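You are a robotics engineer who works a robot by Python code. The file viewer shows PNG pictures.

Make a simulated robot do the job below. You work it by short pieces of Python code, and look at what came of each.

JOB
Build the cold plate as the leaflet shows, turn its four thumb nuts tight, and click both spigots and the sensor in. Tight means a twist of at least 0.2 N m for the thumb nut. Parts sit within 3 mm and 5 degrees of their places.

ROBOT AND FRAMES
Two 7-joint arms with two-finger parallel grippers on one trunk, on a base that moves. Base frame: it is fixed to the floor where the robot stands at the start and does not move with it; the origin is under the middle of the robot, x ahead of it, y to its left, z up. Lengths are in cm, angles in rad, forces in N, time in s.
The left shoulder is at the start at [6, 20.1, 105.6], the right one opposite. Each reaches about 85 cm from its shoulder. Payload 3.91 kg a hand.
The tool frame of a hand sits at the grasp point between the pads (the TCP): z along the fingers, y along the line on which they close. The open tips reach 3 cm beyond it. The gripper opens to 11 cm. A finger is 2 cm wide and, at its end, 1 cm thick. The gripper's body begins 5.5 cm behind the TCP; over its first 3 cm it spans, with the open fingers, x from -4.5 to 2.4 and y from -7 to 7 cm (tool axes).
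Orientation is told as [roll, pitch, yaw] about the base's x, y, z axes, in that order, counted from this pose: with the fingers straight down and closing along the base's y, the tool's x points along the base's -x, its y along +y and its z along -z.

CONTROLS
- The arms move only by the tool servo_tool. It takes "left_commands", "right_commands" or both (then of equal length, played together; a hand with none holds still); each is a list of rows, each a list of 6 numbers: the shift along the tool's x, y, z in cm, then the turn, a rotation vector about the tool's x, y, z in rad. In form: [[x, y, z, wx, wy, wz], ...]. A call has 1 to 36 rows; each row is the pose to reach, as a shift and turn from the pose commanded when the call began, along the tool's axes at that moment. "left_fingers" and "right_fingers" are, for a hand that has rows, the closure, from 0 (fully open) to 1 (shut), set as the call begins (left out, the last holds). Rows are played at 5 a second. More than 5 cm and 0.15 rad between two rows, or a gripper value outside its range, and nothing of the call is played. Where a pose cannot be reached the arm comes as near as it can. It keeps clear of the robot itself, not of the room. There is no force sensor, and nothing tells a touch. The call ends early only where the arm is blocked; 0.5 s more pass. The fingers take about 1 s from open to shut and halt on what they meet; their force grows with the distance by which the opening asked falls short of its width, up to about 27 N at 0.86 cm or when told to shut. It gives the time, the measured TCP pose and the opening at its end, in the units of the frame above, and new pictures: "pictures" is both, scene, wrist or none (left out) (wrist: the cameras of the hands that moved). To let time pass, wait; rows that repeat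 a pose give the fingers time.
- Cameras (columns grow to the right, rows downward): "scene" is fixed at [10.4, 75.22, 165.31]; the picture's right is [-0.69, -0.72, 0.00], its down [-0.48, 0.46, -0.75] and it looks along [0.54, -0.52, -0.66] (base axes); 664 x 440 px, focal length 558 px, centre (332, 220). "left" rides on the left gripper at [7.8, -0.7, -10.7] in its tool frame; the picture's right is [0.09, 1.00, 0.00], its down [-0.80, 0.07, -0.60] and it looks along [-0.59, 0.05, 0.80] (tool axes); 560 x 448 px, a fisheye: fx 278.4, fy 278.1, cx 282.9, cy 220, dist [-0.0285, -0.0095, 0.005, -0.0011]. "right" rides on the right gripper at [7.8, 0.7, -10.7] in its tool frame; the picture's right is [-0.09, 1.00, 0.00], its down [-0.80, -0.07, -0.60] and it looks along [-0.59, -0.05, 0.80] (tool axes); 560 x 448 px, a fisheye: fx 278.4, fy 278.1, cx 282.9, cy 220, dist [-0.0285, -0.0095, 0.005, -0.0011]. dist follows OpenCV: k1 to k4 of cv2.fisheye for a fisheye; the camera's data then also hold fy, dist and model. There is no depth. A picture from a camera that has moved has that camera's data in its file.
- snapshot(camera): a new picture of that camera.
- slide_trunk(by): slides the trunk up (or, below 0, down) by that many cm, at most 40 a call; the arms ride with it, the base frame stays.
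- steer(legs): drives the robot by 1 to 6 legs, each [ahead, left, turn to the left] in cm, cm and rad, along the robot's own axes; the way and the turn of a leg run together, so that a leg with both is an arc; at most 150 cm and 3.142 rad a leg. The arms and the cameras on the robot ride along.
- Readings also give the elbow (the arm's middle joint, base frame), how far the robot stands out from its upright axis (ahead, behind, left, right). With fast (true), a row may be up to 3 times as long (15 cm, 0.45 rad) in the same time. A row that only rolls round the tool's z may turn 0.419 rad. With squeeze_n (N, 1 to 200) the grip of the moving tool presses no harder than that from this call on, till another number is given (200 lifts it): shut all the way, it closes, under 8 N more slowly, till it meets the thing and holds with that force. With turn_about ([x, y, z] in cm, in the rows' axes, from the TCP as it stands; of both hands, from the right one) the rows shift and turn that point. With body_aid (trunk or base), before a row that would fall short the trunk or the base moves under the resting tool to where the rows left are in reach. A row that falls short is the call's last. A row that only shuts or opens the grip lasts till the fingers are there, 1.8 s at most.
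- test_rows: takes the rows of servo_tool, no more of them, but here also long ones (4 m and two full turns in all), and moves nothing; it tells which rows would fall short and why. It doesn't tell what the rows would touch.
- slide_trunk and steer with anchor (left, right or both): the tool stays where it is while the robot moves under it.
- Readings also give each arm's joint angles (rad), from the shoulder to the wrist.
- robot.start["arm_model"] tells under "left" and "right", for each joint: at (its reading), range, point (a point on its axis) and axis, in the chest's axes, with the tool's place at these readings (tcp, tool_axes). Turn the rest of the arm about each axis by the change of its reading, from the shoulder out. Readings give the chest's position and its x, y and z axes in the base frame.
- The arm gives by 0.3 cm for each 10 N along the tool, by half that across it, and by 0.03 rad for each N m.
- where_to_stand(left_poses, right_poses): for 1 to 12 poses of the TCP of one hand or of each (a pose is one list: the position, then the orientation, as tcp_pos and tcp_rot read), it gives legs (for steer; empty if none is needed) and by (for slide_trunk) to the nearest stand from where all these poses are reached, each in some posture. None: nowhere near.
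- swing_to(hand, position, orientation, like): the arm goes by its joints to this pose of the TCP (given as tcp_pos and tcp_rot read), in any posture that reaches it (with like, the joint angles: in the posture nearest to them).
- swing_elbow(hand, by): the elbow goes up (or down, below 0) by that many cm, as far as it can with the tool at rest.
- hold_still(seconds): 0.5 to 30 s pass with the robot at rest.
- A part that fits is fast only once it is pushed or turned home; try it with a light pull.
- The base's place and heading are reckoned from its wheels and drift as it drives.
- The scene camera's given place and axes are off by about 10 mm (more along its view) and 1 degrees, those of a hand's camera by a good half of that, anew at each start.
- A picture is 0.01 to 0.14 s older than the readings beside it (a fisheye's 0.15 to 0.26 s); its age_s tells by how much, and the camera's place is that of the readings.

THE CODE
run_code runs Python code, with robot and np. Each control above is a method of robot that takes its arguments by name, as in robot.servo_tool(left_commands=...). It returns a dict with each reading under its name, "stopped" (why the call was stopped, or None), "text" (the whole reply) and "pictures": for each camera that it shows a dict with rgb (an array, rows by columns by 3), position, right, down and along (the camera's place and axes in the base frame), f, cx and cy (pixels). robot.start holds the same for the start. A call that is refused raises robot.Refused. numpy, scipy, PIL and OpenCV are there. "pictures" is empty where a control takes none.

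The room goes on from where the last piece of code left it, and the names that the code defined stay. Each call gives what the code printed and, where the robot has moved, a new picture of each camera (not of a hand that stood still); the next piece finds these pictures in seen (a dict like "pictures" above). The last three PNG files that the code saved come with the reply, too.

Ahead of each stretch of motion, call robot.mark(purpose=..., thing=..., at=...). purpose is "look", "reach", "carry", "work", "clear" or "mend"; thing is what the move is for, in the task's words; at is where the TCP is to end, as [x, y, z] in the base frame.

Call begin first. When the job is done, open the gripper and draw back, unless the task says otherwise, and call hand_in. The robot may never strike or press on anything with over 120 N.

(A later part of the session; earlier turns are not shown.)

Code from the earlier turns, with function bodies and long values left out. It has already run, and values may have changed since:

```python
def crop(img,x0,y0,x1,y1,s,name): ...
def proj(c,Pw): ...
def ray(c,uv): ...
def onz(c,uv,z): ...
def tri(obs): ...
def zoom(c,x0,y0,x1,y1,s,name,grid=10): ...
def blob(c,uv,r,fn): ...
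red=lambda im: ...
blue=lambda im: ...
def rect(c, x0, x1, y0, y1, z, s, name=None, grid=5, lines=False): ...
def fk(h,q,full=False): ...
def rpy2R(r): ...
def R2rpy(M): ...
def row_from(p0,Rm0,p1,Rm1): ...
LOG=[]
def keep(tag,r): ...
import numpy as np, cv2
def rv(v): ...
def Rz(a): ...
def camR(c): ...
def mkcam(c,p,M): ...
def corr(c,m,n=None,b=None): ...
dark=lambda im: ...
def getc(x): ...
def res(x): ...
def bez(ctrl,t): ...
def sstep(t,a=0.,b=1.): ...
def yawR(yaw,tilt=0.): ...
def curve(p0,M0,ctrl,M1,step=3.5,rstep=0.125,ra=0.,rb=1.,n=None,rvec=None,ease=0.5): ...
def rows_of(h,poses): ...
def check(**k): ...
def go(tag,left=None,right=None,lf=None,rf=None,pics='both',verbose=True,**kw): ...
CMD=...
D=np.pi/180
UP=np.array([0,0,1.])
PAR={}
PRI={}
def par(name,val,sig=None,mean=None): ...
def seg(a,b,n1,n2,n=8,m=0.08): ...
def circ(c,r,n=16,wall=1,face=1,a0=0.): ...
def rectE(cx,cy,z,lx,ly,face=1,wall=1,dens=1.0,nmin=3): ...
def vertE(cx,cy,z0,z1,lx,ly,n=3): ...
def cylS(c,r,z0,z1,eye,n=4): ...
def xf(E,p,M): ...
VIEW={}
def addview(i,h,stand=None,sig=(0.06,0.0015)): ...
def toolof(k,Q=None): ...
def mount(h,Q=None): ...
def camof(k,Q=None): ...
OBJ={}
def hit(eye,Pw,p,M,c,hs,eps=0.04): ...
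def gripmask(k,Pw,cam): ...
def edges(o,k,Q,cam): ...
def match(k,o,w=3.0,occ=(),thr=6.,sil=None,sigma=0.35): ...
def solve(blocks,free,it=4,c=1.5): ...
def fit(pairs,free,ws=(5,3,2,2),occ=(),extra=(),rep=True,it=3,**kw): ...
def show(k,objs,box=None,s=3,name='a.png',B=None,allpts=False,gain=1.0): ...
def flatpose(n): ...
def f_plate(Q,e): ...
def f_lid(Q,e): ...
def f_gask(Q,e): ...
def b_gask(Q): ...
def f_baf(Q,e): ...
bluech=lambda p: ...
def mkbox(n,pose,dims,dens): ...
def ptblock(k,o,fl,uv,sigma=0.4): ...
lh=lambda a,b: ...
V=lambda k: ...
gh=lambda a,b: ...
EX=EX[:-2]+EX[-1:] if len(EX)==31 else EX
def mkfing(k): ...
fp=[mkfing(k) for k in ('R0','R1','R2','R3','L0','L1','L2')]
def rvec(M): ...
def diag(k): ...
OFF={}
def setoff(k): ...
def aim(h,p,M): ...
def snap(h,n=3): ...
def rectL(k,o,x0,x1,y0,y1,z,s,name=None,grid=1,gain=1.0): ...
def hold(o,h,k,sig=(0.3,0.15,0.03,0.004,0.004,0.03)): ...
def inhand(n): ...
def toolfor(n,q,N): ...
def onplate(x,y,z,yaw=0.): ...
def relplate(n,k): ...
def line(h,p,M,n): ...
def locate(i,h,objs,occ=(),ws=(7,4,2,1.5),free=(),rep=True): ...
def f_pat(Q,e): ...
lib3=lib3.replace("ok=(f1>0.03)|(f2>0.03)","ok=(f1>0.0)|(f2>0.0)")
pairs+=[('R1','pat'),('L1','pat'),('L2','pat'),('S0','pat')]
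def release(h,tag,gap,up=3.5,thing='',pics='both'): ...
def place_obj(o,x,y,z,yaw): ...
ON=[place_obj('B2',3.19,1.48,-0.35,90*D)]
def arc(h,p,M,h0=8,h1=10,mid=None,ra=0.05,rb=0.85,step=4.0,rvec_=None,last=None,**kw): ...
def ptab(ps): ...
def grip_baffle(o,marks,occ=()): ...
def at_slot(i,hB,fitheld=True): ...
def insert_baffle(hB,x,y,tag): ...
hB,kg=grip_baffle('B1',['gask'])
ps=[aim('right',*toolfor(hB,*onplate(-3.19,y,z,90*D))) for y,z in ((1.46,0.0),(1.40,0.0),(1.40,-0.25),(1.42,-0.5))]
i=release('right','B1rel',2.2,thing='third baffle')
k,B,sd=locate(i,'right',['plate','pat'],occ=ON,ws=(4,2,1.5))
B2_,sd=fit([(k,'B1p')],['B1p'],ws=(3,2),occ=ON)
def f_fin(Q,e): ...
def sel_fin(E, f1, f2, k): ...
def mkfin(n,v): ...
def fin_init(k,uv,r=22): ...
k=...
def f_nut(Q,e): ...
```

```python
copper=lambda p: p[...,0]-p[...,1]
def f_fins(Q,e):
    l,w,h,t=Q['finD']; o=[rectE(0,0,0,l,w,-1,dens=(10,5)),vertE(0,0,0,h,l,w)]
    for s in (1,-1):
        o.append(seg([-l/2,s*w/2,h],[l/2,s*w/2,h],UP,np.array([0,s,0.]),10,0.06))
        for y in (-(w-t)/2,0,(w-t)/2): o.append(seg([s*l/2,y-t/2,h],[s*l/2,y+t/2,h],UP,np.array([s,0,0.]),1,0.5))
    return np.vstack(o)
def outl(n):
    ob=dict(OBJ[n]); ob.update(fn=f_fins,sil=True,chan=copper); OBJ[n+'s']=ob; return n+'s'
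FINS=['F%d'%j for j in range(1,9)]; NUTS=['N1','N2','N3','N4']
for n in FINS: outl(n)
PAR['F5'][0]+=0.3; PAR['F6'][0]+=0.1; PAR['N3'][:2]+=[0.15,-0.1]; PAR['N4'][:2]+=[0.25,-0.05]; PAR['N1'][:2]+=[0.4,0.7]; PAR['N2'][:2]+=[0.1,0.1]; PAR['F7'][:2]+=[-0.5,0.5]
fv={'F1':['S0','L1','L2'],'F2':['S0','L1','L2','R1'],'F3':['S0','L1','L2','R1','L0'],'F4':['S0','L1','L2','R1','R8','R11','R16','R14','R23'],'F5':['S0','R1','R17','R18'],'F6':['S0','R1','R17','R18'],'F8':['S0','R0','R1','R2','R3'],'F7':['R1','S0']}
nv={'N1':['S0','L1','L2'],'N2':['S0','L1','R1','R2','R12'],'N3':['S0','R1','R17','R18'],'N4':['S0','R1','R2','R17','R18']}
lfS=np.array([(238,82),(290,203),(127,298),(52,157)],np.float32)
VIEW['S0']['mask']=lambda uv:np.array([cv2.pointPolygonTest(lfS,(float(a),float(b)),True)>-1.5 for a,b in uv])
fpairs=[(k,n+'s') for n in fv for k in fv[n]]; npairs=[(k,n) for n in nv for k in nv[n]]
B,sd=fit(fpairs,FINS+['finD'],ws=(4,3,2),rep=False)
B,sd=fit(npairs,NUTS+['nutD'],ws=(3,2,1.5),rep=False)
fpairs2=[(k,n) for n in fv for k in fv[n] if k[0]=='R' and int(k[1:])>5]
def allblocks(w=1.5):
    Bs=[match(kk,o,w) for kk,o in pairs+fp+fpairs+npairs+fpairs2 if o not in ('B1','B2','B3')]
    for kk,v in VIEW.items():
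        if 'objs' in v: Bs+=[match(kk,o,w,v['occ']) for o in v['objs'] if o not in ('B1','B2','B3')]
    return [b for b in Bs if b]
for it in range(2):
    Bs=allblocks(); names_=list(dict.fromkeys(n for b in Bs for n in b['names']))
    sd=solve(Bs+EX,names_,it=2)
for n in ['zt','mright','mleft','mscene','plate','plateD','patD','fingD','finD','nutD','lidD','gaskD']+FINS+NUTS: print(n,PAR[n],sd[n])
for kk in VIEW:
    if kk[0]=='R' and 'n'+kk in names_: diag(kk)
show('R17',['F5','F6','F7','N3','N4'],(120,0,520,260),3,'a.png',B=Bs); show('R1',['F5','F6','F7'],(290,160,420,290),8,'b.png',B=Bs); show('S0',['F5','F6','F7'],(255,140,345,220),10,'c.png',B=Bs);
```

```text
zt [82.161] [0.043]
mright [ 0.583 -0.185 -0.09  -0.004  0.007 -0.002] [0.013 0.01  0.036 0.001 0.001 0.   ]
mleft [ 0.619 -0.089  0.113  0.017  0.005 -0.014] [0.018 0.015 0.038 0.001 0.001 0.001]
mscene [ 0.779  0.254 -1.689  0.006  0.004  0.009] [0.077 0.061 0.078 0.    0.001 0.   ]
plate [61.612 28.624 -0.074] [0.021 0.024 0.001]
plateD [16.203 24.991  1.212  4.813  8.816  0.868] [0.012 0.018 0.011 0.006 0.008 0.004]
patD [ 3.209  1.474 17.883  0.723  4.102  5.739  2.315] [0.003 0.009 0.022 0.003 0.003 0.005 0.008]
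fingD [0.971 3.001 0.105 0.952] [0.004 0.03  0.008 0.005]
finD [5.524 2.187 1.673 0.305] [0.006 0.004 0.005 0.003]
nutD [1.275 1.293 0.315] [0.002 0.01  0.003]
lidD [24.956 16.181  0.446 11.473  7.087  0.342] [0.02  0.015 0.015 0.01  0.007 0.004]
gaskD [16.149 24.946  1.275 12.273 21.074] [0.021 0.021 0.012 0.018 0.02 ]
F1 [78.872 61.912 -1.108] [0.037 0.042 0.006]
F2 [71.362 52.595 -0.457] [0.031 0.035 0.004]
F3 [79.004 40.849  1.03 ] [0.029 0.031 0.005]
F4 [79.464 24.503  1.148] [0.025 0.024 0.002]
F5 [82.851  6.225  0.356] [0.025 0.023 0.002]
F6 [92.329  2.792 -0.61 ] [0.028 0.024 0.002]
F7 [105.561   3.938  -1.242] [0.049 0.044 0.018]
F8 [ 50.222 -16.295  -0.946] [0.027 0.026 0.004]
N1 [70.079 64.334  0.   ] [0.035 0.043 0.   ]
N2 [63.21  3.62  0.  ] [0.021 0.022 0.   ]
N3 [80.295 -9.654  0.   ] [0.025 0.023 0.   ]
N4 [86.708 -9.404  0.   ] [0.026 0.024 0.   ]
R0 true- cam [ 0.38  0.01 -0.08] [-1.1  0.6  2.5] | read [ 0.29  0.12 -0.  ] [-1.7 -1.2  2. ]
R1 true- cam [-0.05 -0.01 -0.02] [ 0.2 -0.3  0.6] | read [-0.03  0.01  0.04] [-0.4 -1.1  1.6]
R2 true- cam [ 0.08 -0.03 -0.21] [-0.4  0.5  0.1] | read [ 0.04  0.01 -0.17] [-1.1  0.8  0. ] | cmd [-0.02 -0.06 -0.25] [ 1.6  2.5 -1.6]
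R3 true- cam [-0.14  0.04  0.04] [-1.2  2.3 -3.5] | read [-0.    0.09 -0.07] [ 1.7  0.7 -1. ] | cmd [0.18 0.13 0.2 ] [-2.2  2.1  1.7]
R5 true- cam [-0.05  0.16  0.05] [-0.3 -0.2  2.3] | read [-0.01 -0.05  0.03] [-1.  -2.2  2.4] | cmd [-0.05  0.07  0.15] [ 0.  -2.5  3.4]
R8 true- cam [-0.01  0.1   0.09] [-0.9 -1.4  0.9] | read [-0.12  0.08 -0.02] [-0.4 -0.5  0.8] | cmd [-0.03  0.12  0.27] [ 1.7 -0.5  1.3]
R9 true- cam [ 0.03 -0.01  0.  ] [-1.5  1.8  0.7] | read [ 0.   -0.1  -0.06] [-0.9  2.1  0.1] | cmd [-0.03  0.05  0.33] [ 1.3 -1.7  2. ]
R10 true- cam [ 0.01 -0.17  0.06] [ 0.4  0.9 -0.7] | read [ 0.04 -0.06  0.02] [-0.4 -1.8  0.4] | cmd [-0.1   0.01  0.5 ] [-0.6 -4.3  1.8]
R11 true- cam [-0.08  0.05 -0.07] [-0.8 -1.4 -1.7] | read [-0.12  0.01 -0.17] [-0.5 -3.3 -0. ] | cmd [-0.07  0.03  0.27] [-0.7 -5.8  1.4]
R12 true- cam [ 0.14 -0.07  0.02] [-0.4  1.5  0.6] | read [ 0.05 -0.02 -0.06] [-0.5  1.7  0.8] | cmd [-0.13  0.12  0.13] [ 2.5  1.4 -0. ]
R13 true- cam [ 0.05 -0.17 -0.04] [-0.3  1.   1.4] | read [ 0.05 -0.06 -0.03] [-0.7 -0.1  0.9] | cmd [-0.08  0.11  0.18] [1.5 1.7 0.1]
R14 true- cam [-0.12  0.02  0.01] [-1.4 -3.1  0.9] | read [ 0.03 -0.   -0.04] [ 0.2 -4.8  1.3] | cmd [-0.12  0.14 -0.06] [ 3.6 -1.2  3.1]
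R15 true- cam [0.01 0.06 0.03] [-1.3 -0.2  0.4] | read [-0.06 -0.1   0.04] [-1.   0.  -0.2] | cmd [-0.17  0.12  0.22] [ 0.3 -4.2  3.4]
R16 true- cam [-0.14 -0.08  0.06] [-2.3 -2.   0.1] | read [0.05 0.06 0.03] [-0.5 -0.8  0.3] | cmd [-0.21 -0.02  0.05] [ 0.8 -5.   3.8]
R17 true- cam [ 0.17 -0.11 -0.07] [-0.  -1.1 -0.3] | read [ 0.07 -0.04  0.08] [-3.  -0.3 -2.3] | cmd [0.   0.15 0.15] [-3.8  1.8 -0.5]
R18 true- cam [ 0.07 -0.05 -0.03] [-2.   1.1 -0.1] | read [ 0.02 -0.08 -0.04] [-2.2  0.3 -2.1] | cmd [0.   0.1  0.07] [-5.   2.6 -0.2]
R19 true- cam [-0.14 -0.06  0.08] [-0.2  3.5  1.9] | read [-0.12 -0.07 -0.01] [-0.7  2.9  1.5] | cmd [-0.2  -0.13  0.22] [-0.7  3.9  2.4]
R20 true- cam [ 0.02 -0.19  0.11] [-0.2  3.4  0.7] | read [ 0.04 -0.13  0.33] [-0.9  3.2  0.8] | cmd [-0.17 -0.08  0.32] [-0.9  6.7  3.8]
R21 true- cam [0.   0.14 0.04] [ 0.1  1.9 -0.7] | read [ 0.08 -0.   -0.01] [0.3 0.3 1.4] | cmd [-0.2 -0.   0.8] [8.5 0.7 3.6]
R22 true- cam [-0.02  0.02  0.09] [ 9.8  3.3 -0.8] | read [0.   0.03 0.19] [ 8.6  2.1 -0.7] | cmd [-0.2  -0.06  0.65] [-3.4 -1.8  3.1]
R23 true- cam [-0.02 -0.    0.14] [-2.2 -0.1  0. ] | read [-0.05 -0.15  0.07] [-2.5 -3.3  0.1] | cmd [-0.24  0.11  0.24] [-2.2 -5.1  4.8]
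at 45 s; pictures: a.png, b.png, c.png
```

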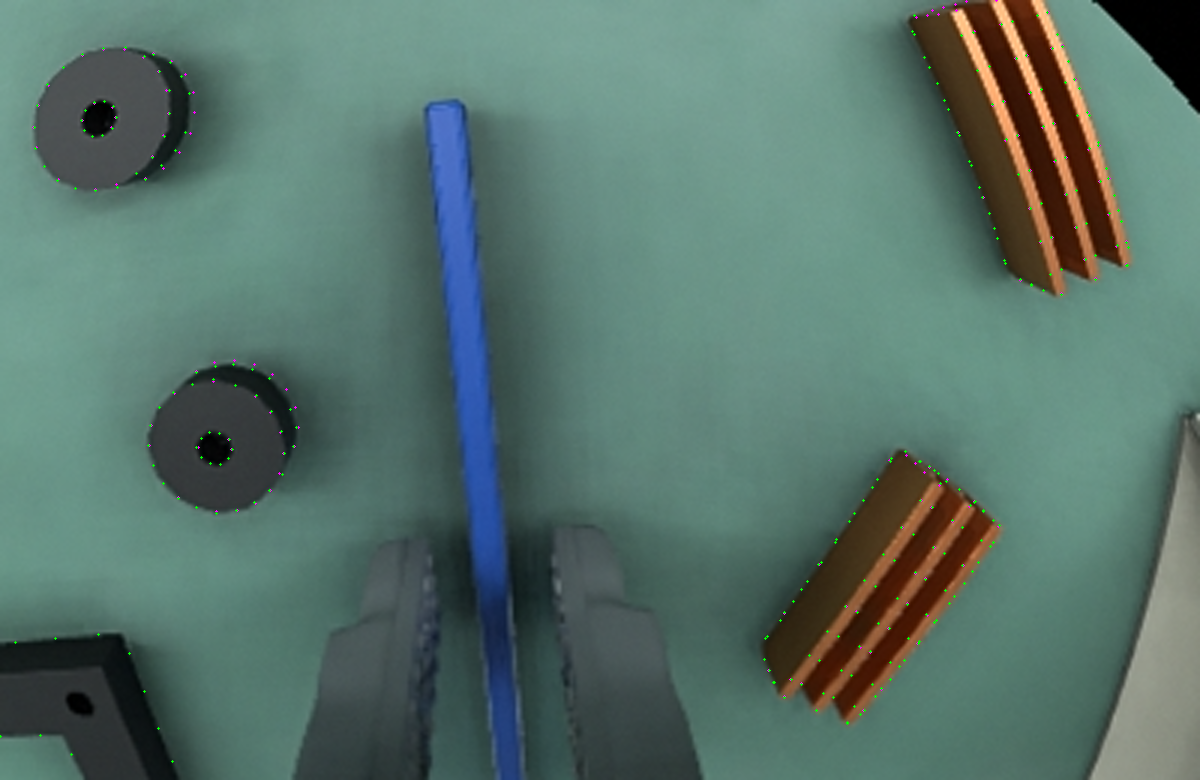

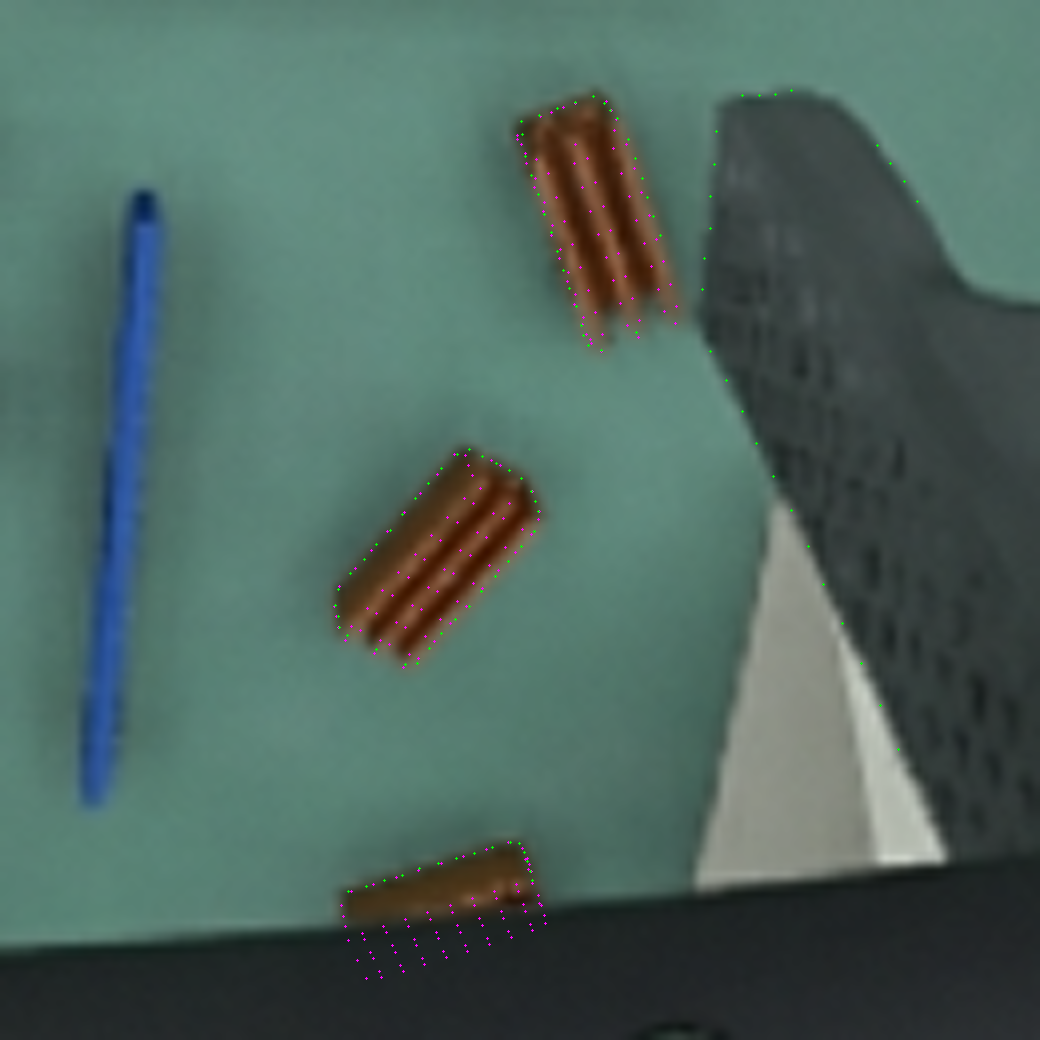

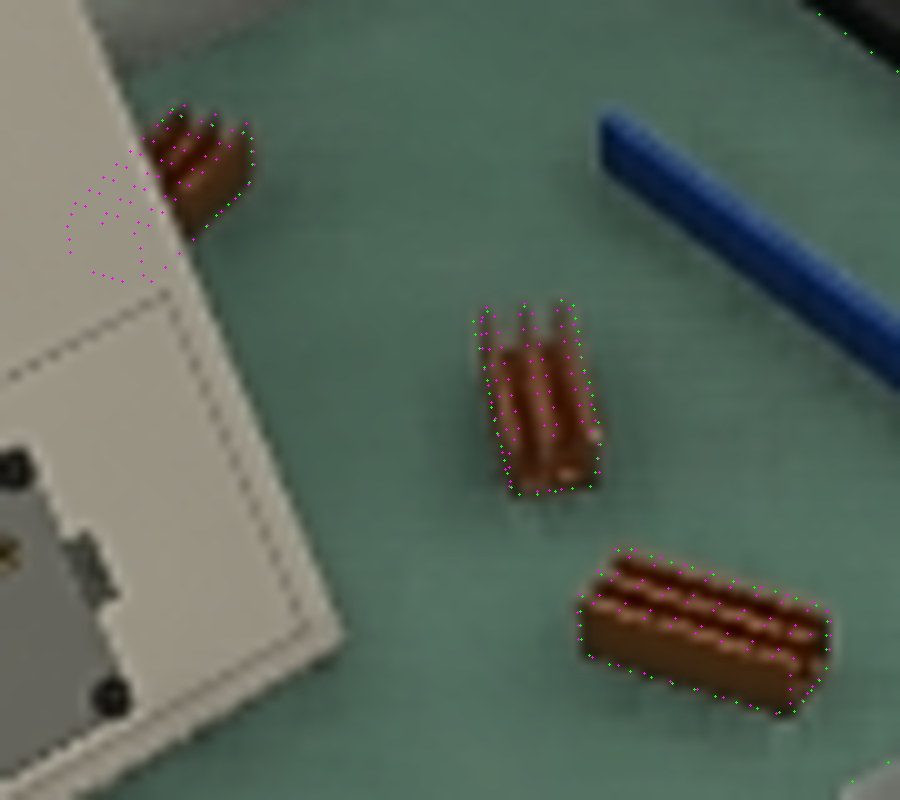

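```python
lib5=r'''
def wrap(a): return (a+np.pi)%(2*np.pi)-np.pi
def fin_pose(n,near):
    f=PAR[n]; y=f[2]+np.pi/2
    if abs(wrap(y-near))>np.pi/2: y+=np.pi
    y=near+wrap(y-near)
    return np.array([f[0],f[1],PAR['zt'][0]+3.62]),yawR(y)
def fin_look(i,h,n,marks,occ=(),box=(170,90,400,290)):
    k=addview(i,h,sig=(0.06,0.002))
    if marks: fit([(k,o) for o in marks]+[(k,n+'s')],['n'+k],ws=(7,4,2),rep=False,occ=occ)
    else: fit([(k,n+'s')],[n],ws=(7,4,2),rep=False,occ=occ)
    B,sd=fit([(k,o) for o in marks]+[(k,n+'s'),(k,n)],['n'+k,n],ws=(2.5,1.5,1.5),occ=occ)
    diag(k); setoff(k); p,M=toolof(k); q,N=OBJ[n]['pose'](PAR,k)
    print('fin in tool',M.T@(q-p),'yaw off',round(float(wrap(2*(np.arctan2(M[1,1],M[0,1])-PAR[n][2]))/2),4),'sd z',sd['n'+k][2].round(3))
    show(k,[n],box,4,'a.png',B=B); return k
def fin_hold(n,h,k):
    hn=hold(n,h,k,sig=(0.15,0.1,0.03,0.01,0.01,0.03)); ob=dict(OBJ[hn]); ob.update(fn=f_fins,sil=True,chan=copper); OBJ[hn+'s']=ob; return hn
def fin_yaw(hn):
    # which way round the fin lies when the tool's yaw is the plate's
    return np.pi/2*np.sign((yawR(0)@inhand(hn)[1])[1,0])
def at_pocket(i,h,hn,box=(120,60,450,290),s=4,ws=(6,4,2,1.5),extra=()):
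    k,B,sd=locate(i,h,['plate','pat']+list(extra),occ=[hn]+ON,ws=ws)
    B2_,sd=fit([(k,hn),(k,hn+'s')],[hn],ws=(2.5,1.5),occ=ON,rep=True); print('inhand',PAR[hn])
    q,N=relplate(hn,k); print('on plate',q,rvec(N@Rz(-fin_yaw(hn))))
    show(k,['plate','pat',hn],box,s,'a.png',B=B+B2_,gain=1.2); return k,q,N
def put_fin(h,hn,x,y,tag,z0,zs=(0.12,-0.05,-0.3,-0.5),**kw):
    zs=[z for z in ([0.35] if z0>0.6 else [])+list(zs)]
    ps=[aim(h,*toolfor(hn,*onplate(x,y,z,fin_yaw(hn)))) for z in zs]
    i=go(tag,**{h:ps}); return at_pocket(i,h,hn,**kw)
'''
open('lib5.py','w').write(lib5); exec(lib5)
ZT=PAR['zt'][0]
OFF['right']=(np.array([-0.1,0.07,0.15]),rv([0,0,0.002]))
p,M=aim('right',*fin_pose('F8',0.6))
pr=arc('right',p,M,h0=7,h1=11,mid=[58,5,96],last=0.6); ptab(pr); t=check(right=pr); print(t)
if t.startswith('every'):
    robot.mark(purpose='reach',thing='fin block 1',at=[float(v) for v in p])
    i=go('F8down',right=pr,rf=6.8); k=fin_look(i,'right','F8',['lid'])
```

```text
[[ 58.623  29.046  92.119  -0.005   0.001   1.49 ]
 [ 58.421  26.236  93.437  -0.005   0.001   1.452]
 [ 58.107  22.912  94.261  -0.005   0.001   1.398]
 [ 57.692  19.275  94.81   -0.004   0.001   1.326]
 [ 57.181  15.42   95.166  -0.004   0.001   1.24 ]
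 [ 56.579  11.42   95.363  -0.003   0.      1.144]
 [ 55.894   7.34   95.415  -0.003   0.      1.041]
 [ 55.136   3.244  95.321  -0.002  -0.      0.938]
 [ 54.315  -0.802  95.065  -0.001  -0.      0.842]
 [ 53.446  -4.732  94.616  -0.001  -0.      0.756]
 [ 52.549  -8.465  93.907  -0.     -0.      0.687]
 [ 51.656 -11.88   92.805  -0.     -0.      0.636]
 [ 50.853 -14.689  91.022  -0.      0.      0.623]
 [ 50.391 -16.162  88.362  -0.      0.      0.623]
 [ 50.337 -16.32   86.23    0.      0.      0.623]
 [ 50.322 -16.365  85.631  -0.      0.      0.623]]
every row is in reach
24 F8down right n 16 tcp [ 50.21 -16.28  85.91] rot [0.    0.    0.626] err [-0.112  0.085  0.279] [ 0.    -0.     0.003] gap 6.75 q [-0.017, 0.321, -0.278, 2.501, -0.815, 0.349, -0.091] zc 105.51
R24 lid:74/0.11 F8s:32/0.24 F8:68/0.27
R24 true- cam [0.23 0.02 0.1 ] [-1.8  1.1 -0.3] | read [ 0.11 -0.13  0.23] [-0.9  0.6  0.5] | cmd [-0.   -0.04  0.51] [-0.9  0.6  3.3]
fin in tool [0.024 0.109 3.978] yaw off 0.0066 sd z 0.016
at 49 s; pictures: scene, right, a.png
```

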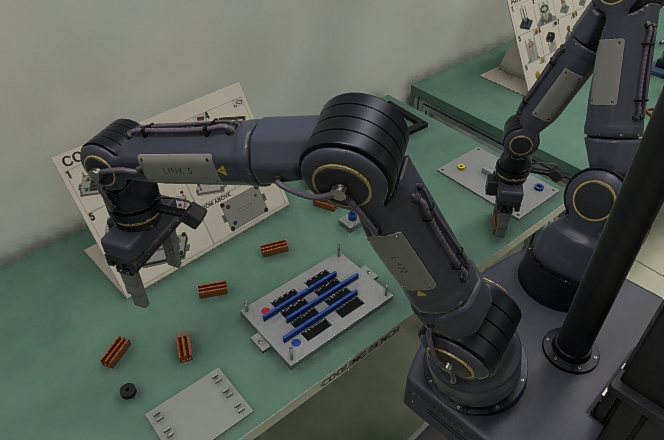

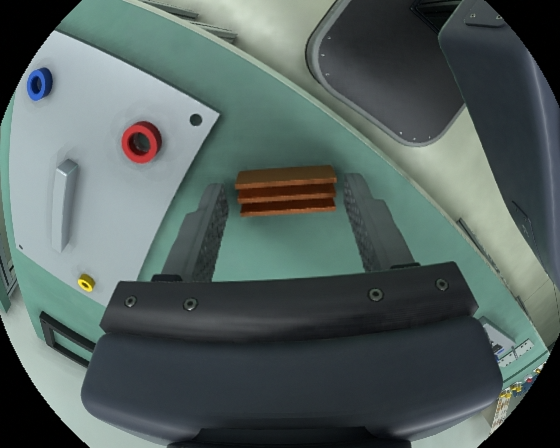

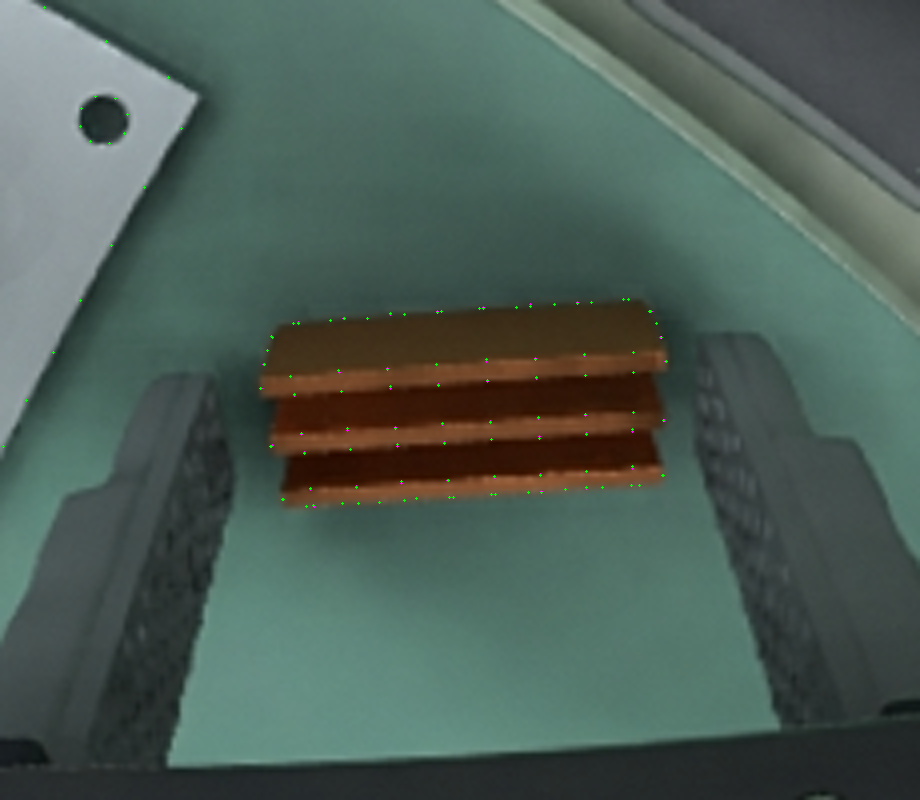

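```python
def fin_grip(h,n,marks,corr=True,occ=()):
    p,M=aim(h,*fin_pose(n,R2rpy(CMD[h][1])[2])) if corr else CMD[h]
    print('corr',p-CMD[h][0])
    i=go(n+'grip',**{h:[(p,M),(p,M)] if corr else [(p,M)],h[0]+'f':0},pics='wrist')
    k=fin_look(i,h,n,marks,occ); return k
kg=fin_grip('right','F8',['lid'])
```

```text
corr [-0.086  0.07  -0.358]
25 F8grip right n 2 tcp [ 50.08 -16.34  85.71] rot [0.003 0.002 0.62 ] err [-0.156 -0.046  0.437] [0.    0.004 0.003] gap 5.59 q [-0.026, 0.339, -0.291, 2.503, -0.833, 0.332, -0.066] zc 105.51
R25 lid:72/0.12 F8s:3/3.37 F8:7/3.50
R25 true- cam [ 0.12 -0.09 -0.04] [0.1 3.1 1.9] | read [ 0.04  0.02 -0.09] [ 0.2  0.3 -0.3] | cmd [-0.11 -0.03  0.35] [0.6 4.3 3.1]
fin in tool [ -1.97  169.698   4.026] yaw off 1.1717 sd z 0.035
at 50 s; pictures: scene, right, a.png
```

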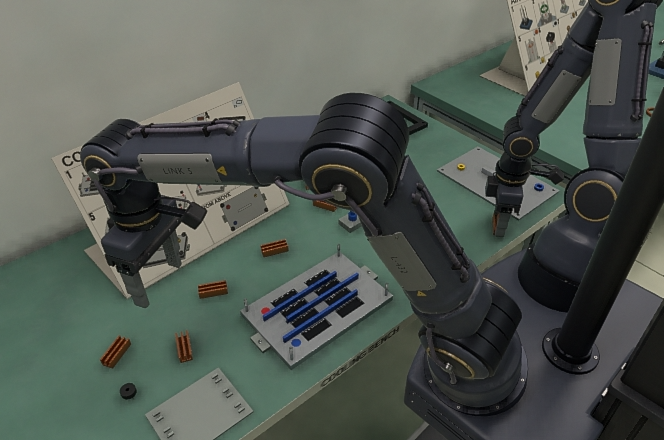

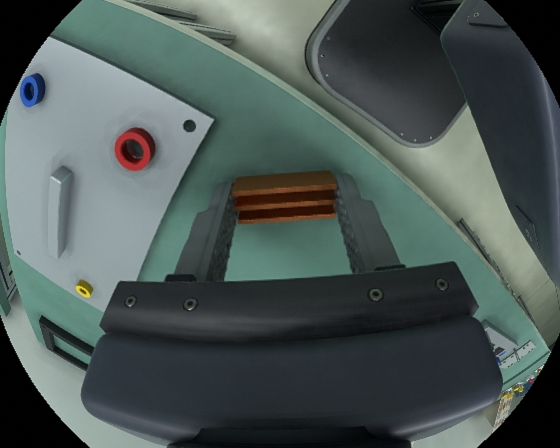

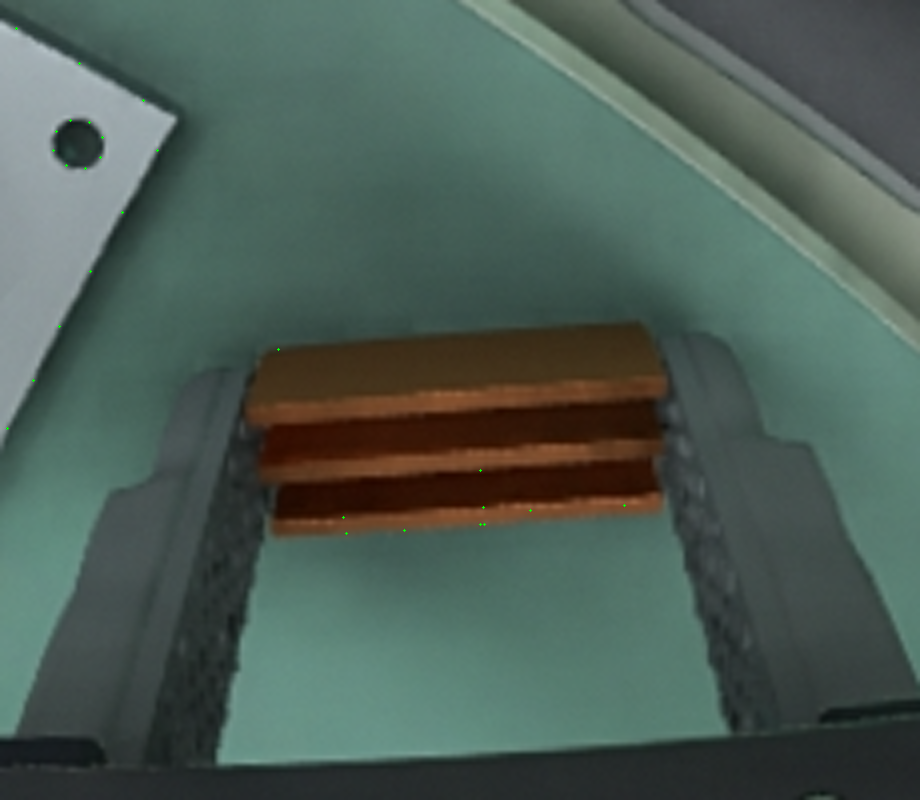

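```python
lib6=r'''
def fin_look(i,h,n,marks,occ=(),box=(170,90,400,290),sig=(0.2,0.2,0.05)):
    k=addview(i,h,sig=(0.06,0.002)); par(n,PAR[n],sig); OBJ[n]['nogrip']=True; OBJ[n+'s']['nogrip']=True
    if marks: fit([(k,o) for o in marks],['n'+k],ws=(7,4,2),rep=False,occ=occ)
    fit([(k,n+'s')],[n],ws=(7,4,2),rep=False,occ=occ)
    B,sd=fit([(k,o) for o in marks]+[(k,n+'s'),(k,n)],['n'+k,n],ws=(2.5,1.5,1.5),occ=occ)
    diag(k); setoff(k); p,M=toolof(k); q,N=OBJ[n]['pose'](PAR,k)
    print('fin in tool',M.T@(q-p),'yaw off',round(float(wrap(2*(np.arctan2(M[1,1],M[0,1])-PAR[n][2]))/2),4),'sd z',sd['n'+k][2].round(3))
    show(k,[n],box,4,'a.png',B=B); return k
'''
exec(lib6)
PAR['F8']=np.array([50.15,-16.3,-0.95])
kg=fin_look(25,'right','F8',['lid'])
hn=fin_hold('F8','right',kg)
# free depth check from the block's own size
PRI[hn][1][2]=0.5
B,sd=fit([(kg,hn),(kg,hn+'s')],[hn],ws=(2,1.5)); print(PAR[hn],sd)
hn=fin_hold('F8','right',kg); print(PAR[hn])
```

```text
R25 lid:72/0.13 F8s:32/0.28 F8:67/0.25
R25 true- cam [ 0.13 -0.09 -0.1 ] [-1.6  2.1  1.6] | read [ 0.06  0.02 -0.15] [-1.5 -0.6 -0.5] | cmd [-0.1  -0.02  0.29] [-1.2  3.4  2.8]
fin in tool [-0.065  0.001  3.398] yaw off 0.002 sd z 0.016
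R25 F8h:68/0.21 F8hs:32/0.26
[-0.058  0.     3.375  0.002 -0.006  0.001] {'F8h': array([0.012, 0.008, 0.017, 0.007, 0.004, 0.004])}
[-0.065  0.001  3.398  0.     0.     0.   ]
at 50 s; pictures: a.png
```

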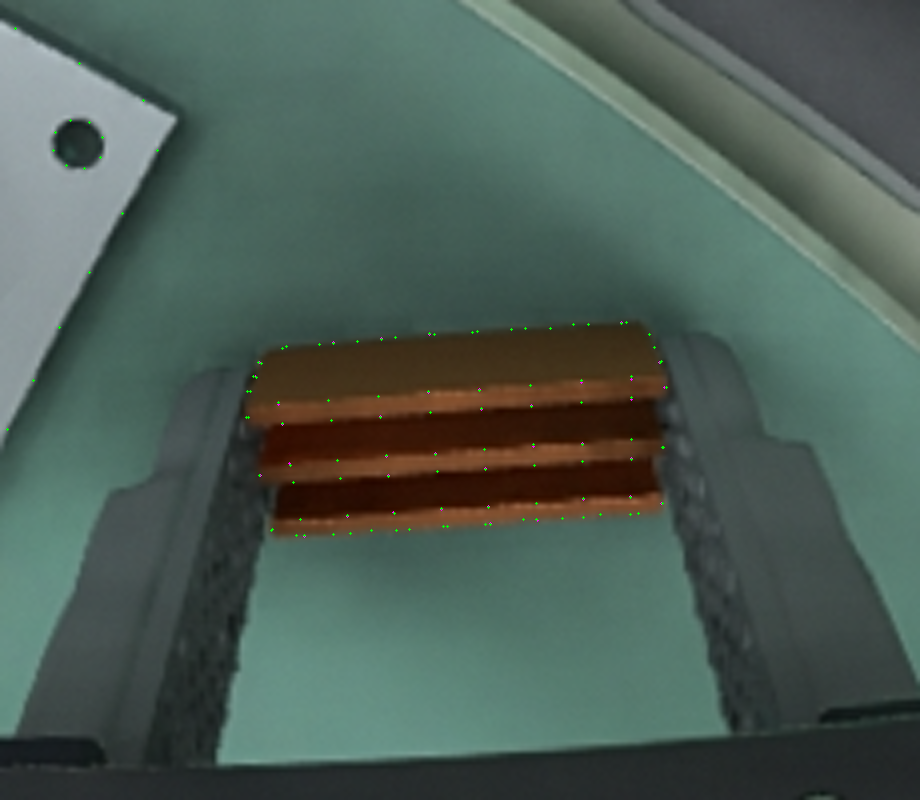

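```python
import copy
def setgamma(g,ks=None):
    for kk in ks or VIEW:
        v=VIEW[kk]; x=(v['c']['rgb'].astype(np.float32)/255)**g; v['img']=cv2.GaussianBlur(x*(255*(0.5**(1-g))/g**0.5),(0,0),0.4)
PAR0=copy.deepcopy(PAR)
res_={}
for g in (1.0,1.6,2.2):
    PAR.update(copy.deepcopy(PAR0)); setgamma(g)
    for it in range(2):
        Bs=[b for b in allblocks() if not b['o'].startswith('F8')]; names_=list(dict.fromkeys(n for b in Bs for n in b['names']))
        sd=solve(Bs+EX,names_,it=2)
    grp={}
    for b in Bs: grp.setdefault(b['k'][0]+':'+(b['o'] if b['o'] in('pat','plate','lid','gask') else b['o'][0]),[]).append(b['f'](PAR)*b['sigma'])
    print(g,{a:round(float(np.mean(np.minimum(np.abs(np.concatenate(v)),0.8))),3) for a,v in sorted(grp.items())})
    for n in ['zt','mright','plateD','patD','finD','lidD','gaskD']: print('  ',n,PAR[n])
    res_[g]=copy.deepcopy(PAR)
PAR.update(copy.deepcopy(PAR0)); setgamma(1.0)
```

```text
1.0 {'L:F': 0.245, 'L:N': 0.389, 'L:f': 0.233, 'L:gask': 0.279, 'L:h': 0.171, 'L:lid': 0.147, 'L:pat': 0.465, 'L:plate': 0.21, 'L:r': 0.093, 'R:F': 0.16, 'R:N': 0.31, 'R:f': 0.2, 'R:gask': 0.113, 'R:h': 0.186, 'R:lid': 0.111, 'R:pat': 0.154, 'R:plate': 0.129, 'S:F': 0.151, 'S:N': 0.317, 'S:gask': 0.091, 'S:h': 0.181, 'S:pat': 0.203, 'S:plate': 0.13, 'S:r': 0.083}
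   zt [82.131]
   mright [ 0.578 -0.188 -0.085 -0.004  0.007 -0.001]
   plateD [16.212 25.007  1.227  4.816  8.821  0.869]
   patD [ 3.211  1.475 17.895  0.725  4.104  5.742  2.318]
   finD [5.531 2.191 1.673 0.306]
   lidD [24.939 16.172  0.479 11.466  7.082  0.342]
   gaskD [16.14  24.93   1.281 12.274 21.062]
1.6 {'L:F': 0.229, 'L:N': 0.339, 'L:f': 0.209, 'L:gask': 0.112, 'L:h': 0.188, 'L:lid': 0.132, 'L:pat': 0.246, 'L:plate': 0.153, 'L:r': 0.098, 'R:F': 0.153, 'R:N': 0.276, 'R:f': 0.175, 'R:gask': 0.104, 'R:h': 0.184, 'R:lid': 0.107, 'R:pat': 0.144, 'R:plate': 0.125, 'S:F': 0.202, 'S:N': 0.333, 'S:gask': 0.081, 'S:h': 0.167, 'S:pat': 0.166, 'S:plate': 0.128, 'S:r': 0.085}
   zt [82.097]
   mright [ 0.578 -0.189 -0.091 -0.004  0.007 -0.002]
   plateD [16.185 24.97   1.281  4.809  8.814  0.883]
   patD [ 3.204  1.484 17.912  0.742  4.101  5.757  2.341]
   finD [5.568 2.2   1.702 0.301]
   lidD [24.932 16.159  0.528 11.47   7.082  0.357]
   gaskD [16.151 24.935  1.315 12.276 21.051]
2.2 {'L:F': 0.29, 'L:N': 0.309, 'L:f': 0.184, 'L:gask': 0.115, 'L:h': 0.176, 'L:lid': 0.138, 'L:pat': 0.117, 'L:plate': 0.122, 'L:r': 0.098, 'R:F': 0.174, 'R:N': 0.279, 'R:f': 0.167, 'R:gask': 0.107, 'R:h': 0.172, 'R:lid': 0.105, 'R:pat': 0.145, 'R:plate': 0.123, 'S:F': 0.247, 'S:N': 0.425, 'S:gask': 0.076, 'S:h': 0.176, 'S:pat': 0.148, 'S:plate': 0.132, 'S:r': 0.097}
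   zt [82.066]
   mright [ 0.572 -0.188 -0.084 -0.004  0.007 -0.002]
   plateD [16.164 24.938  1.316  4.807  8.808  0.895]
   patD [ 3.201  1.488 17.919  0.76   4.097  5.769  2.357]
   finD [5.59  2.206 1.725 0.296]
   lidD [24.926 16.147  0.558 11.473  7.083  0.369]
   gaskD [16.161 24.942  1.347 12.284 21.043]
at 50 s; pictures: none, as the robot has not moved
```

```python
PAR.update(copy.deepcopy(res_[2.2])); setgamma(2.2)
_addview=addview
def addview(i,h,stand=None,sig=(0.06,0.0015)):
    k=_addview(i,h,stand,sig); setgamma(2.2,[k]); return k
ZT=PAR['zt'][0]
kg=fin_look(25,'right','F8',['lid'])
hn=fin_hold('F8','right',kg)
def carry_fin(h,hn,x,y,off,tag,thing,mid=None,h0=9,h1=12,ra=0.1,rb=0.8,hover=0.55,show_=False,**kw):
    OFF[h]=off
    p,M=aim(h,*toolfor(hn,*onplate(x,y,hover,fin_yaw(hn))))
    # the last 2 cm run straight down between the baffles
    p0,M0=CMD[h]; top=p+UP*2.2
    ps=curve(p0,M0,[p0+UP*h0]+([np.array(mid,float)] if mid is not None else [])+[top+UP*(h1-3),top+UP*(h1-3)*0.4,top],M,step=4.0,ra=ra,rb=rb)
    ps+=[(p+UP*1.2,M),(p+UP*0.4,M),(p,M)]
    t=check(**{h:ps})
    if show_ or not t.startswith('every'): ptab(ps); print(t)
    if not t.startswith('every'): return None
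    robot.mark(purpose='carry',thing=thing,at=[float(v) for v in p-UP*(hover+0.3)])
    i=go(tag,**{h:ps}); return at_pocket(i,h,hn,**kw)
RO=(np.array([-0.13,0.03,0.2]),rv([0,0,0.002]))
k,q,N=carry_fin('right',hn,-4.8,-4.1,RO,'F8carry','fin block 1 to its pocket',mid=[56,3,95],show_=True)
```

```text
R25 lid:72/0.12 F8s:21/0.19 F8:57/0.26
R25 true- cam [ 0.12 -0.09 -0.01] [0.6 3.1 1.8] | read [ 0.05  0.02 -0.06] [ 0.6  0.3 -0.4] | cmd [-0.11 -0.03  0.38] [1.  4.4 3. ]
fin in tool [-0.152 -0.001  3.587] yaw off 0.0034 sd z 0.02
[[ 50.431 -15.598  87.762   0.     -0.001   0.617]
 [ 50.96  -13.532  89.853   0.     -0.001   0.608]
 [ 51.625 -10.668  91.393   0.001  -0.001   0.56 ]
 [ 52.322  -7.361  92.561   0.001  -0.001   0.493]
 [ 53.012  -3.771  93.471   0.002  -0.      0.408]
 [ 53.671   0.001  94.182   0.002  -0.      0.311]
 [ 54.285   3.875  94.717   0.003   0.      0.211]
 [ 54.843   7.777  95.08    0.003   0.001   0.114]
 [ 55.335  11.636  95.254   0.003   0.001   0.029]
 [ 55.756  15.38   95.201   0.004   0.002  -0.037]
 [ 56.098  18.921  94.834   0.004   0.002  -0.073]
 [ 56.351  22.106  93.948   0.004   0.002  -0.073]
 [ 56.488  24.382  92.071   0.004   0.002  -0.073]
 [ 56.507  24.858  89.519   0.004   0.002  -0.073]
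 [ 56.507  24.858  88.519   0.004   0.002  -0.073]
 [ 56.507  24.858  87.719   0.004   0.002  -0.073]
 [ 56.507  24.858  87.319   0.004   0.002  -0.073]]
every row is in reach
26 F8carry right n 17 tcp [56.41 24.63 87.36] rot [ 0.003  0.002 -0.074] err [-0.097 -0.228  0.041] [-0.001  0.    -0.001] gap 5.58 q [-0.895, 1.018, 0.026, 1.644, -0.33, 0.787, 1.258] zc 105.62
R26 plate:55/0.16 pat:43/0.21
R26 true- cam [ 0.12 -0.1   0.04] [-2.6 -0.8 -0.5] | read [0.07 0.05 0.16] [-3.6 -0.8 -0.2] | cmd [-0.03 -0.18  0.21] [-4.4 -0.6 -1.3]
R26 F8h:46/0.36 F8hs:14/0.42
inhand [-0.17  -0.015  3.596  0.003  0.001  0.   ]
on plate [-4.662 -4.334  0.546] [-0.008 -0.    -0.004]
at 54 s; pictures: scene, right, a.png
```

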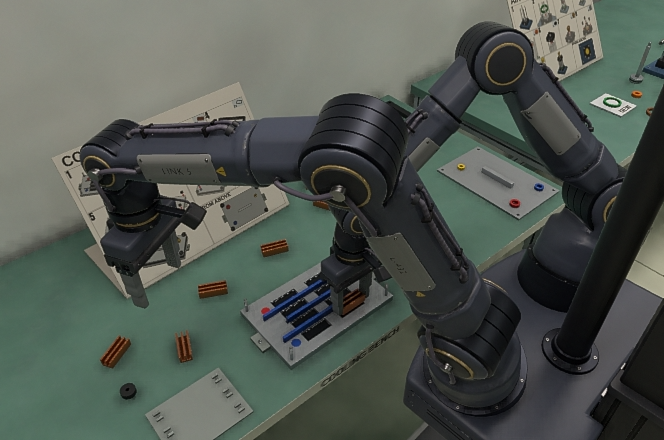

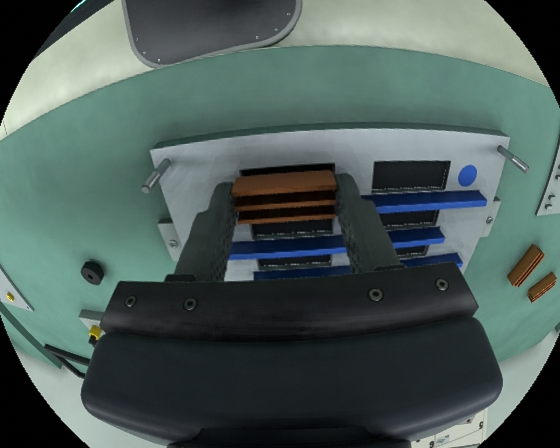

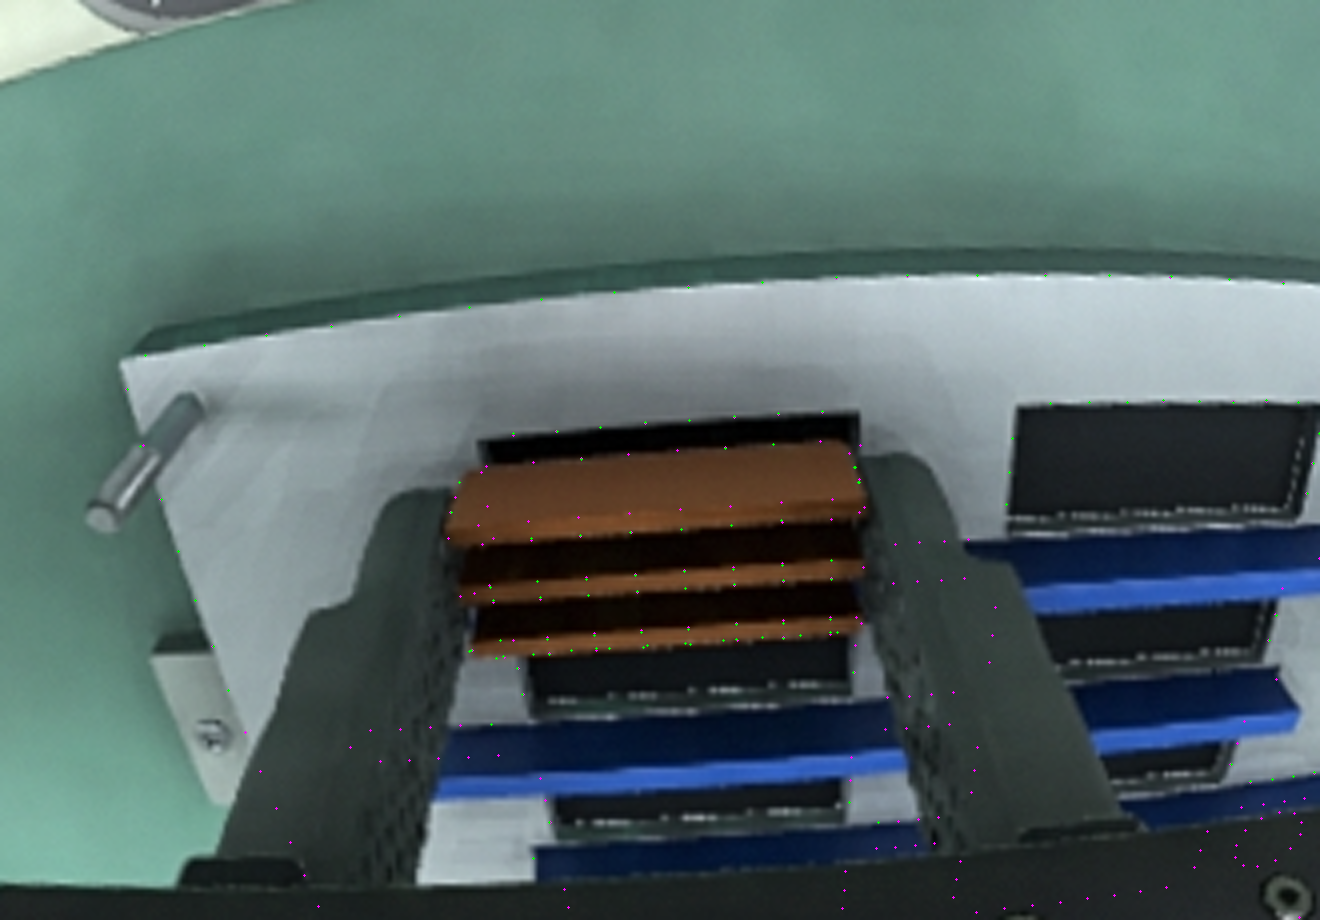

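```python
src=lib3[lib3.index("def match("):lib3.index("def solve(")].replace('thr=6.','thr=3.'); exec(src)
def mouth(h,hn,x,y,tag,z=0.2,**kw):
    p,M=aim(h,*toolfor(hn,*onplate(x,y,z,fin_yaw(hn))))
    i=go(tag,**{h:[(p,M)]},pics='wrist'); return at_pocket(i,h,hn,**kw)
k,q,N=mouth('right',hn,-4.8,-4.1,'F8mouth')
for kk,v in VIEW.items():
    if kk[0]=='R' and 'cmd' in LOG[v['i']]:
        p,M=toolof(kk); a,A=LOG[v['i']]['cmd']['right']; r=LOG[v['i']]['r']
        pf,Af=fk('right',r['right_joint angles'])
        print(kk,LOG[v['i']]['tag'].ljust(9),a.round(0),(p-a).round(2),(rvec(M@A.T)*1000).round(0),'zc',r['chest position'],'true-fk',(p-pf-[24.15,8.95,r['chest position'][2]]).round(2))
```

```text
27 F8mouth right n 1 tcp [56.19 24.99 87.03] rot [ 0.011  0.005 -0.074] err [-0.196 -0.084  0.057] [-0.     0.003 -0.005] gap 5.58 q [-0.895, 1.023, 0.028, 1.651, -0.328, 0.766, 1.264] zc 105.62
R27 plate:55/0.13 pat:37/0.17
R27 true- cam [0.2  0.01 0.  ] [-2.4 -0.5  0.2] | read [ 0.12 -0.09  0.  ] [-0.7 -1.3 -0.2] | cmd [-0.08 -0.18  0.06] [-0.9  1.4 -5. ]
R27 F8h:62/0.35 F8hs:24/0.37
inhand [-0.157 -0.008  3.6    0.004  0.007  0.007]
on plate [-4.87  -4.081  0.049] [ 0.003  0.009 -0.01 ]
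R2 toB2a     [ 74. -21. 101.] [-0.   -0.06 -0.24] [ 2.  3. -2.] zc [24.15, 9.01, 105.47] true-fk [ 0.41  0.3  -0.16]
R3 toB2b     [ 80. -28.  90.] [0.19 0.13 0.2 ] [-3.  3.  1.] zc [24.18, 8.99, 105.47] true-fk [ 0.32  0.34 -0.08]
R4 B2down    [ 79. -28.  86.] [-0.02  0.01  0.11] [ 1. -1.  1.] zc [24.18, 8.99, 105.47] true-fk [ 0.37  0.28 -0.14]
R5 snap      [ 79. -28.  86.] [-0.05  0.06  0.15] [-0. -2.  3.] zc [24.18, 8.99, 105.47] true-fk [ 0.34  0.33 -0.1 ]
R6 B2centre  [ 79. -28.  86.] [-0.03  0.01  0.09] [-4.  1.  3.] zc [24.18, 9.0, 105.47] true-fk [ 0.32  0.33 -0.11]
R7 B2grip    [ 79. -28.  86.] [-0.14  0.08  0.11] [-4.  1.  3.] zc [24.18, 8.99, 105.47] true-fk [ 0.31  0.35 -0.04]
R8 B2carry   [65. 30. 89.] [-0.04  0.12  0.27] [ 2. -1.  1.] zc [24.27, 9.18, 105.7] true-fk [ 0.07  0.46 -0.21]
R9 B2mouth   [65. 30. 87.] [-0.03  0.05  0.32] [ 1. -1.  2.] zc [24.27, 9.18, 105.7] true-fk [ 0.    0.38 -0.32]
R10 B2in      [65. 30. 86.] [-0.1   0.01  0.5 ] [-1. -4.  2.] zc [24.25, 9.14, 105.72] true-fk [ 0.1   0.3  -0.32]
R11 B2rel     [65. 30. 90.] [-0.07  0.02  0.27] [-0. -6.  1.] zc [24.27, 9.18, 105.7] true-fk [ 0.01  0.4  -0.39]
R12 B3down    [ 66. -17.  86.] [-0.13  0.12  0.16] [ 3.  1. -0.] zc [24.25, 9.12, 105.61] true-fk [ 0.29  0.25 -0.19]
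R13 B3grip    [ 66. -17.  86.] [-0.07  0.12  0.21] [ 2.  2. -0.] zc [24.25, 9.12, 105.61] true-fk [ 0.31  0.22 -0.2 ]
R14 B3carry   [62. 27. 87.] [-0.11  0.14 -0.06] [ 5. -0.  3.] zc [24.2, 9.16, 105.58] true-fk [ 0.05  0.34 -0.21]
R15 B3in      [62. 27. 87.] [-0.16  0.12  0.22] [ 1. -4.  4.] zc [24.22, 9.16, 105.59] true-fk [ 0.03  0.37 -0.21]
R16 B3rel     [62. 27. 90.] [-0.2  -0.02  0.04] [ 2. -5.  4.] zc [24.2, 9.16, 105.58] true-fk [ 0.05  0.34 -0.18]
R17 B1down    [91. -5. 86.] [-0.02  0.14  0.18] [-2.  2.  1.] zc [24.29, 9.08, 105.53] true-fk [ 0.33  0.39 -0.16]
R18 B1grip    [91. -5. 86.] [-0.02  0.08  0.1 ] [-3.  3.  1.] zc [24.29, 9.08, 105.53] true-fk [ 0.28  0.41 -0.25]
R19 B1carry   [59. 30. 88.] [-0.19 -0.13  0.22] [-1.  4.  2.] zc [24.29, 9.22, 105.48] true-fk [ 0.    0.33 -0.13]
R20 B1mouth   [59. 31. 87.] [-0.17 -0.08  0.31] [-1.  6.  4.] zc [24.3, 9.23, 105.48] true-fk [-0.02  0.29  0.01]
R21 B1in      [59. 30. 86.] [-0.19 -0.    0.79] [9. 0. 4.] zc [24.19, 9.15, 105.63] true-fk [ 0.01  0.25 -0.23]
R22 B1in2     [59. 30. 86.] [-0.2  -0.05  0.64] [-3. -3.  3.] zc [24.23, 9.18, 105.62] true-fk [ 0.04  0.27 -0.07]
R23 B1rel     [59. 30. 90.] [-0.24  0.11  0.24] [-2. -5.  5.] zc [24.23, 9.14, 105.63] true-fk [ 0.11  0.31 -0.25]
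R24 F8down    [ 50. -16.  86.] [-0.   -0.04  0.51] [-1.  1.  3.] zc [24.24, 9.02, 105.51] true-fk [0.4  0.18 0.2 ]
R25 F8grip    [ 50. -16.  85.] [-0.11 -0.03  0.38] [1. 4. 3.] zc [24.22, 9.03, 105.51] true-fk [0.29 0.19 0.06]
R26 F8carry   [57. 25. 87.] [-0.03 -0.18  0.21] [-4. -1. -1.] zc [24.13, 9.04, 105.62] true-fk [ 0.09  0.3  -0.06]
R27 F8mouth   [56. 25. 87.] [-0.08 -0.18  0.06] [-1.  1. -5.] zc [24.13, 9.04, 105.62] true-fk [ 0.15  0.32 -0.21]
at 54 s; pictures: scene, right, a.png
```

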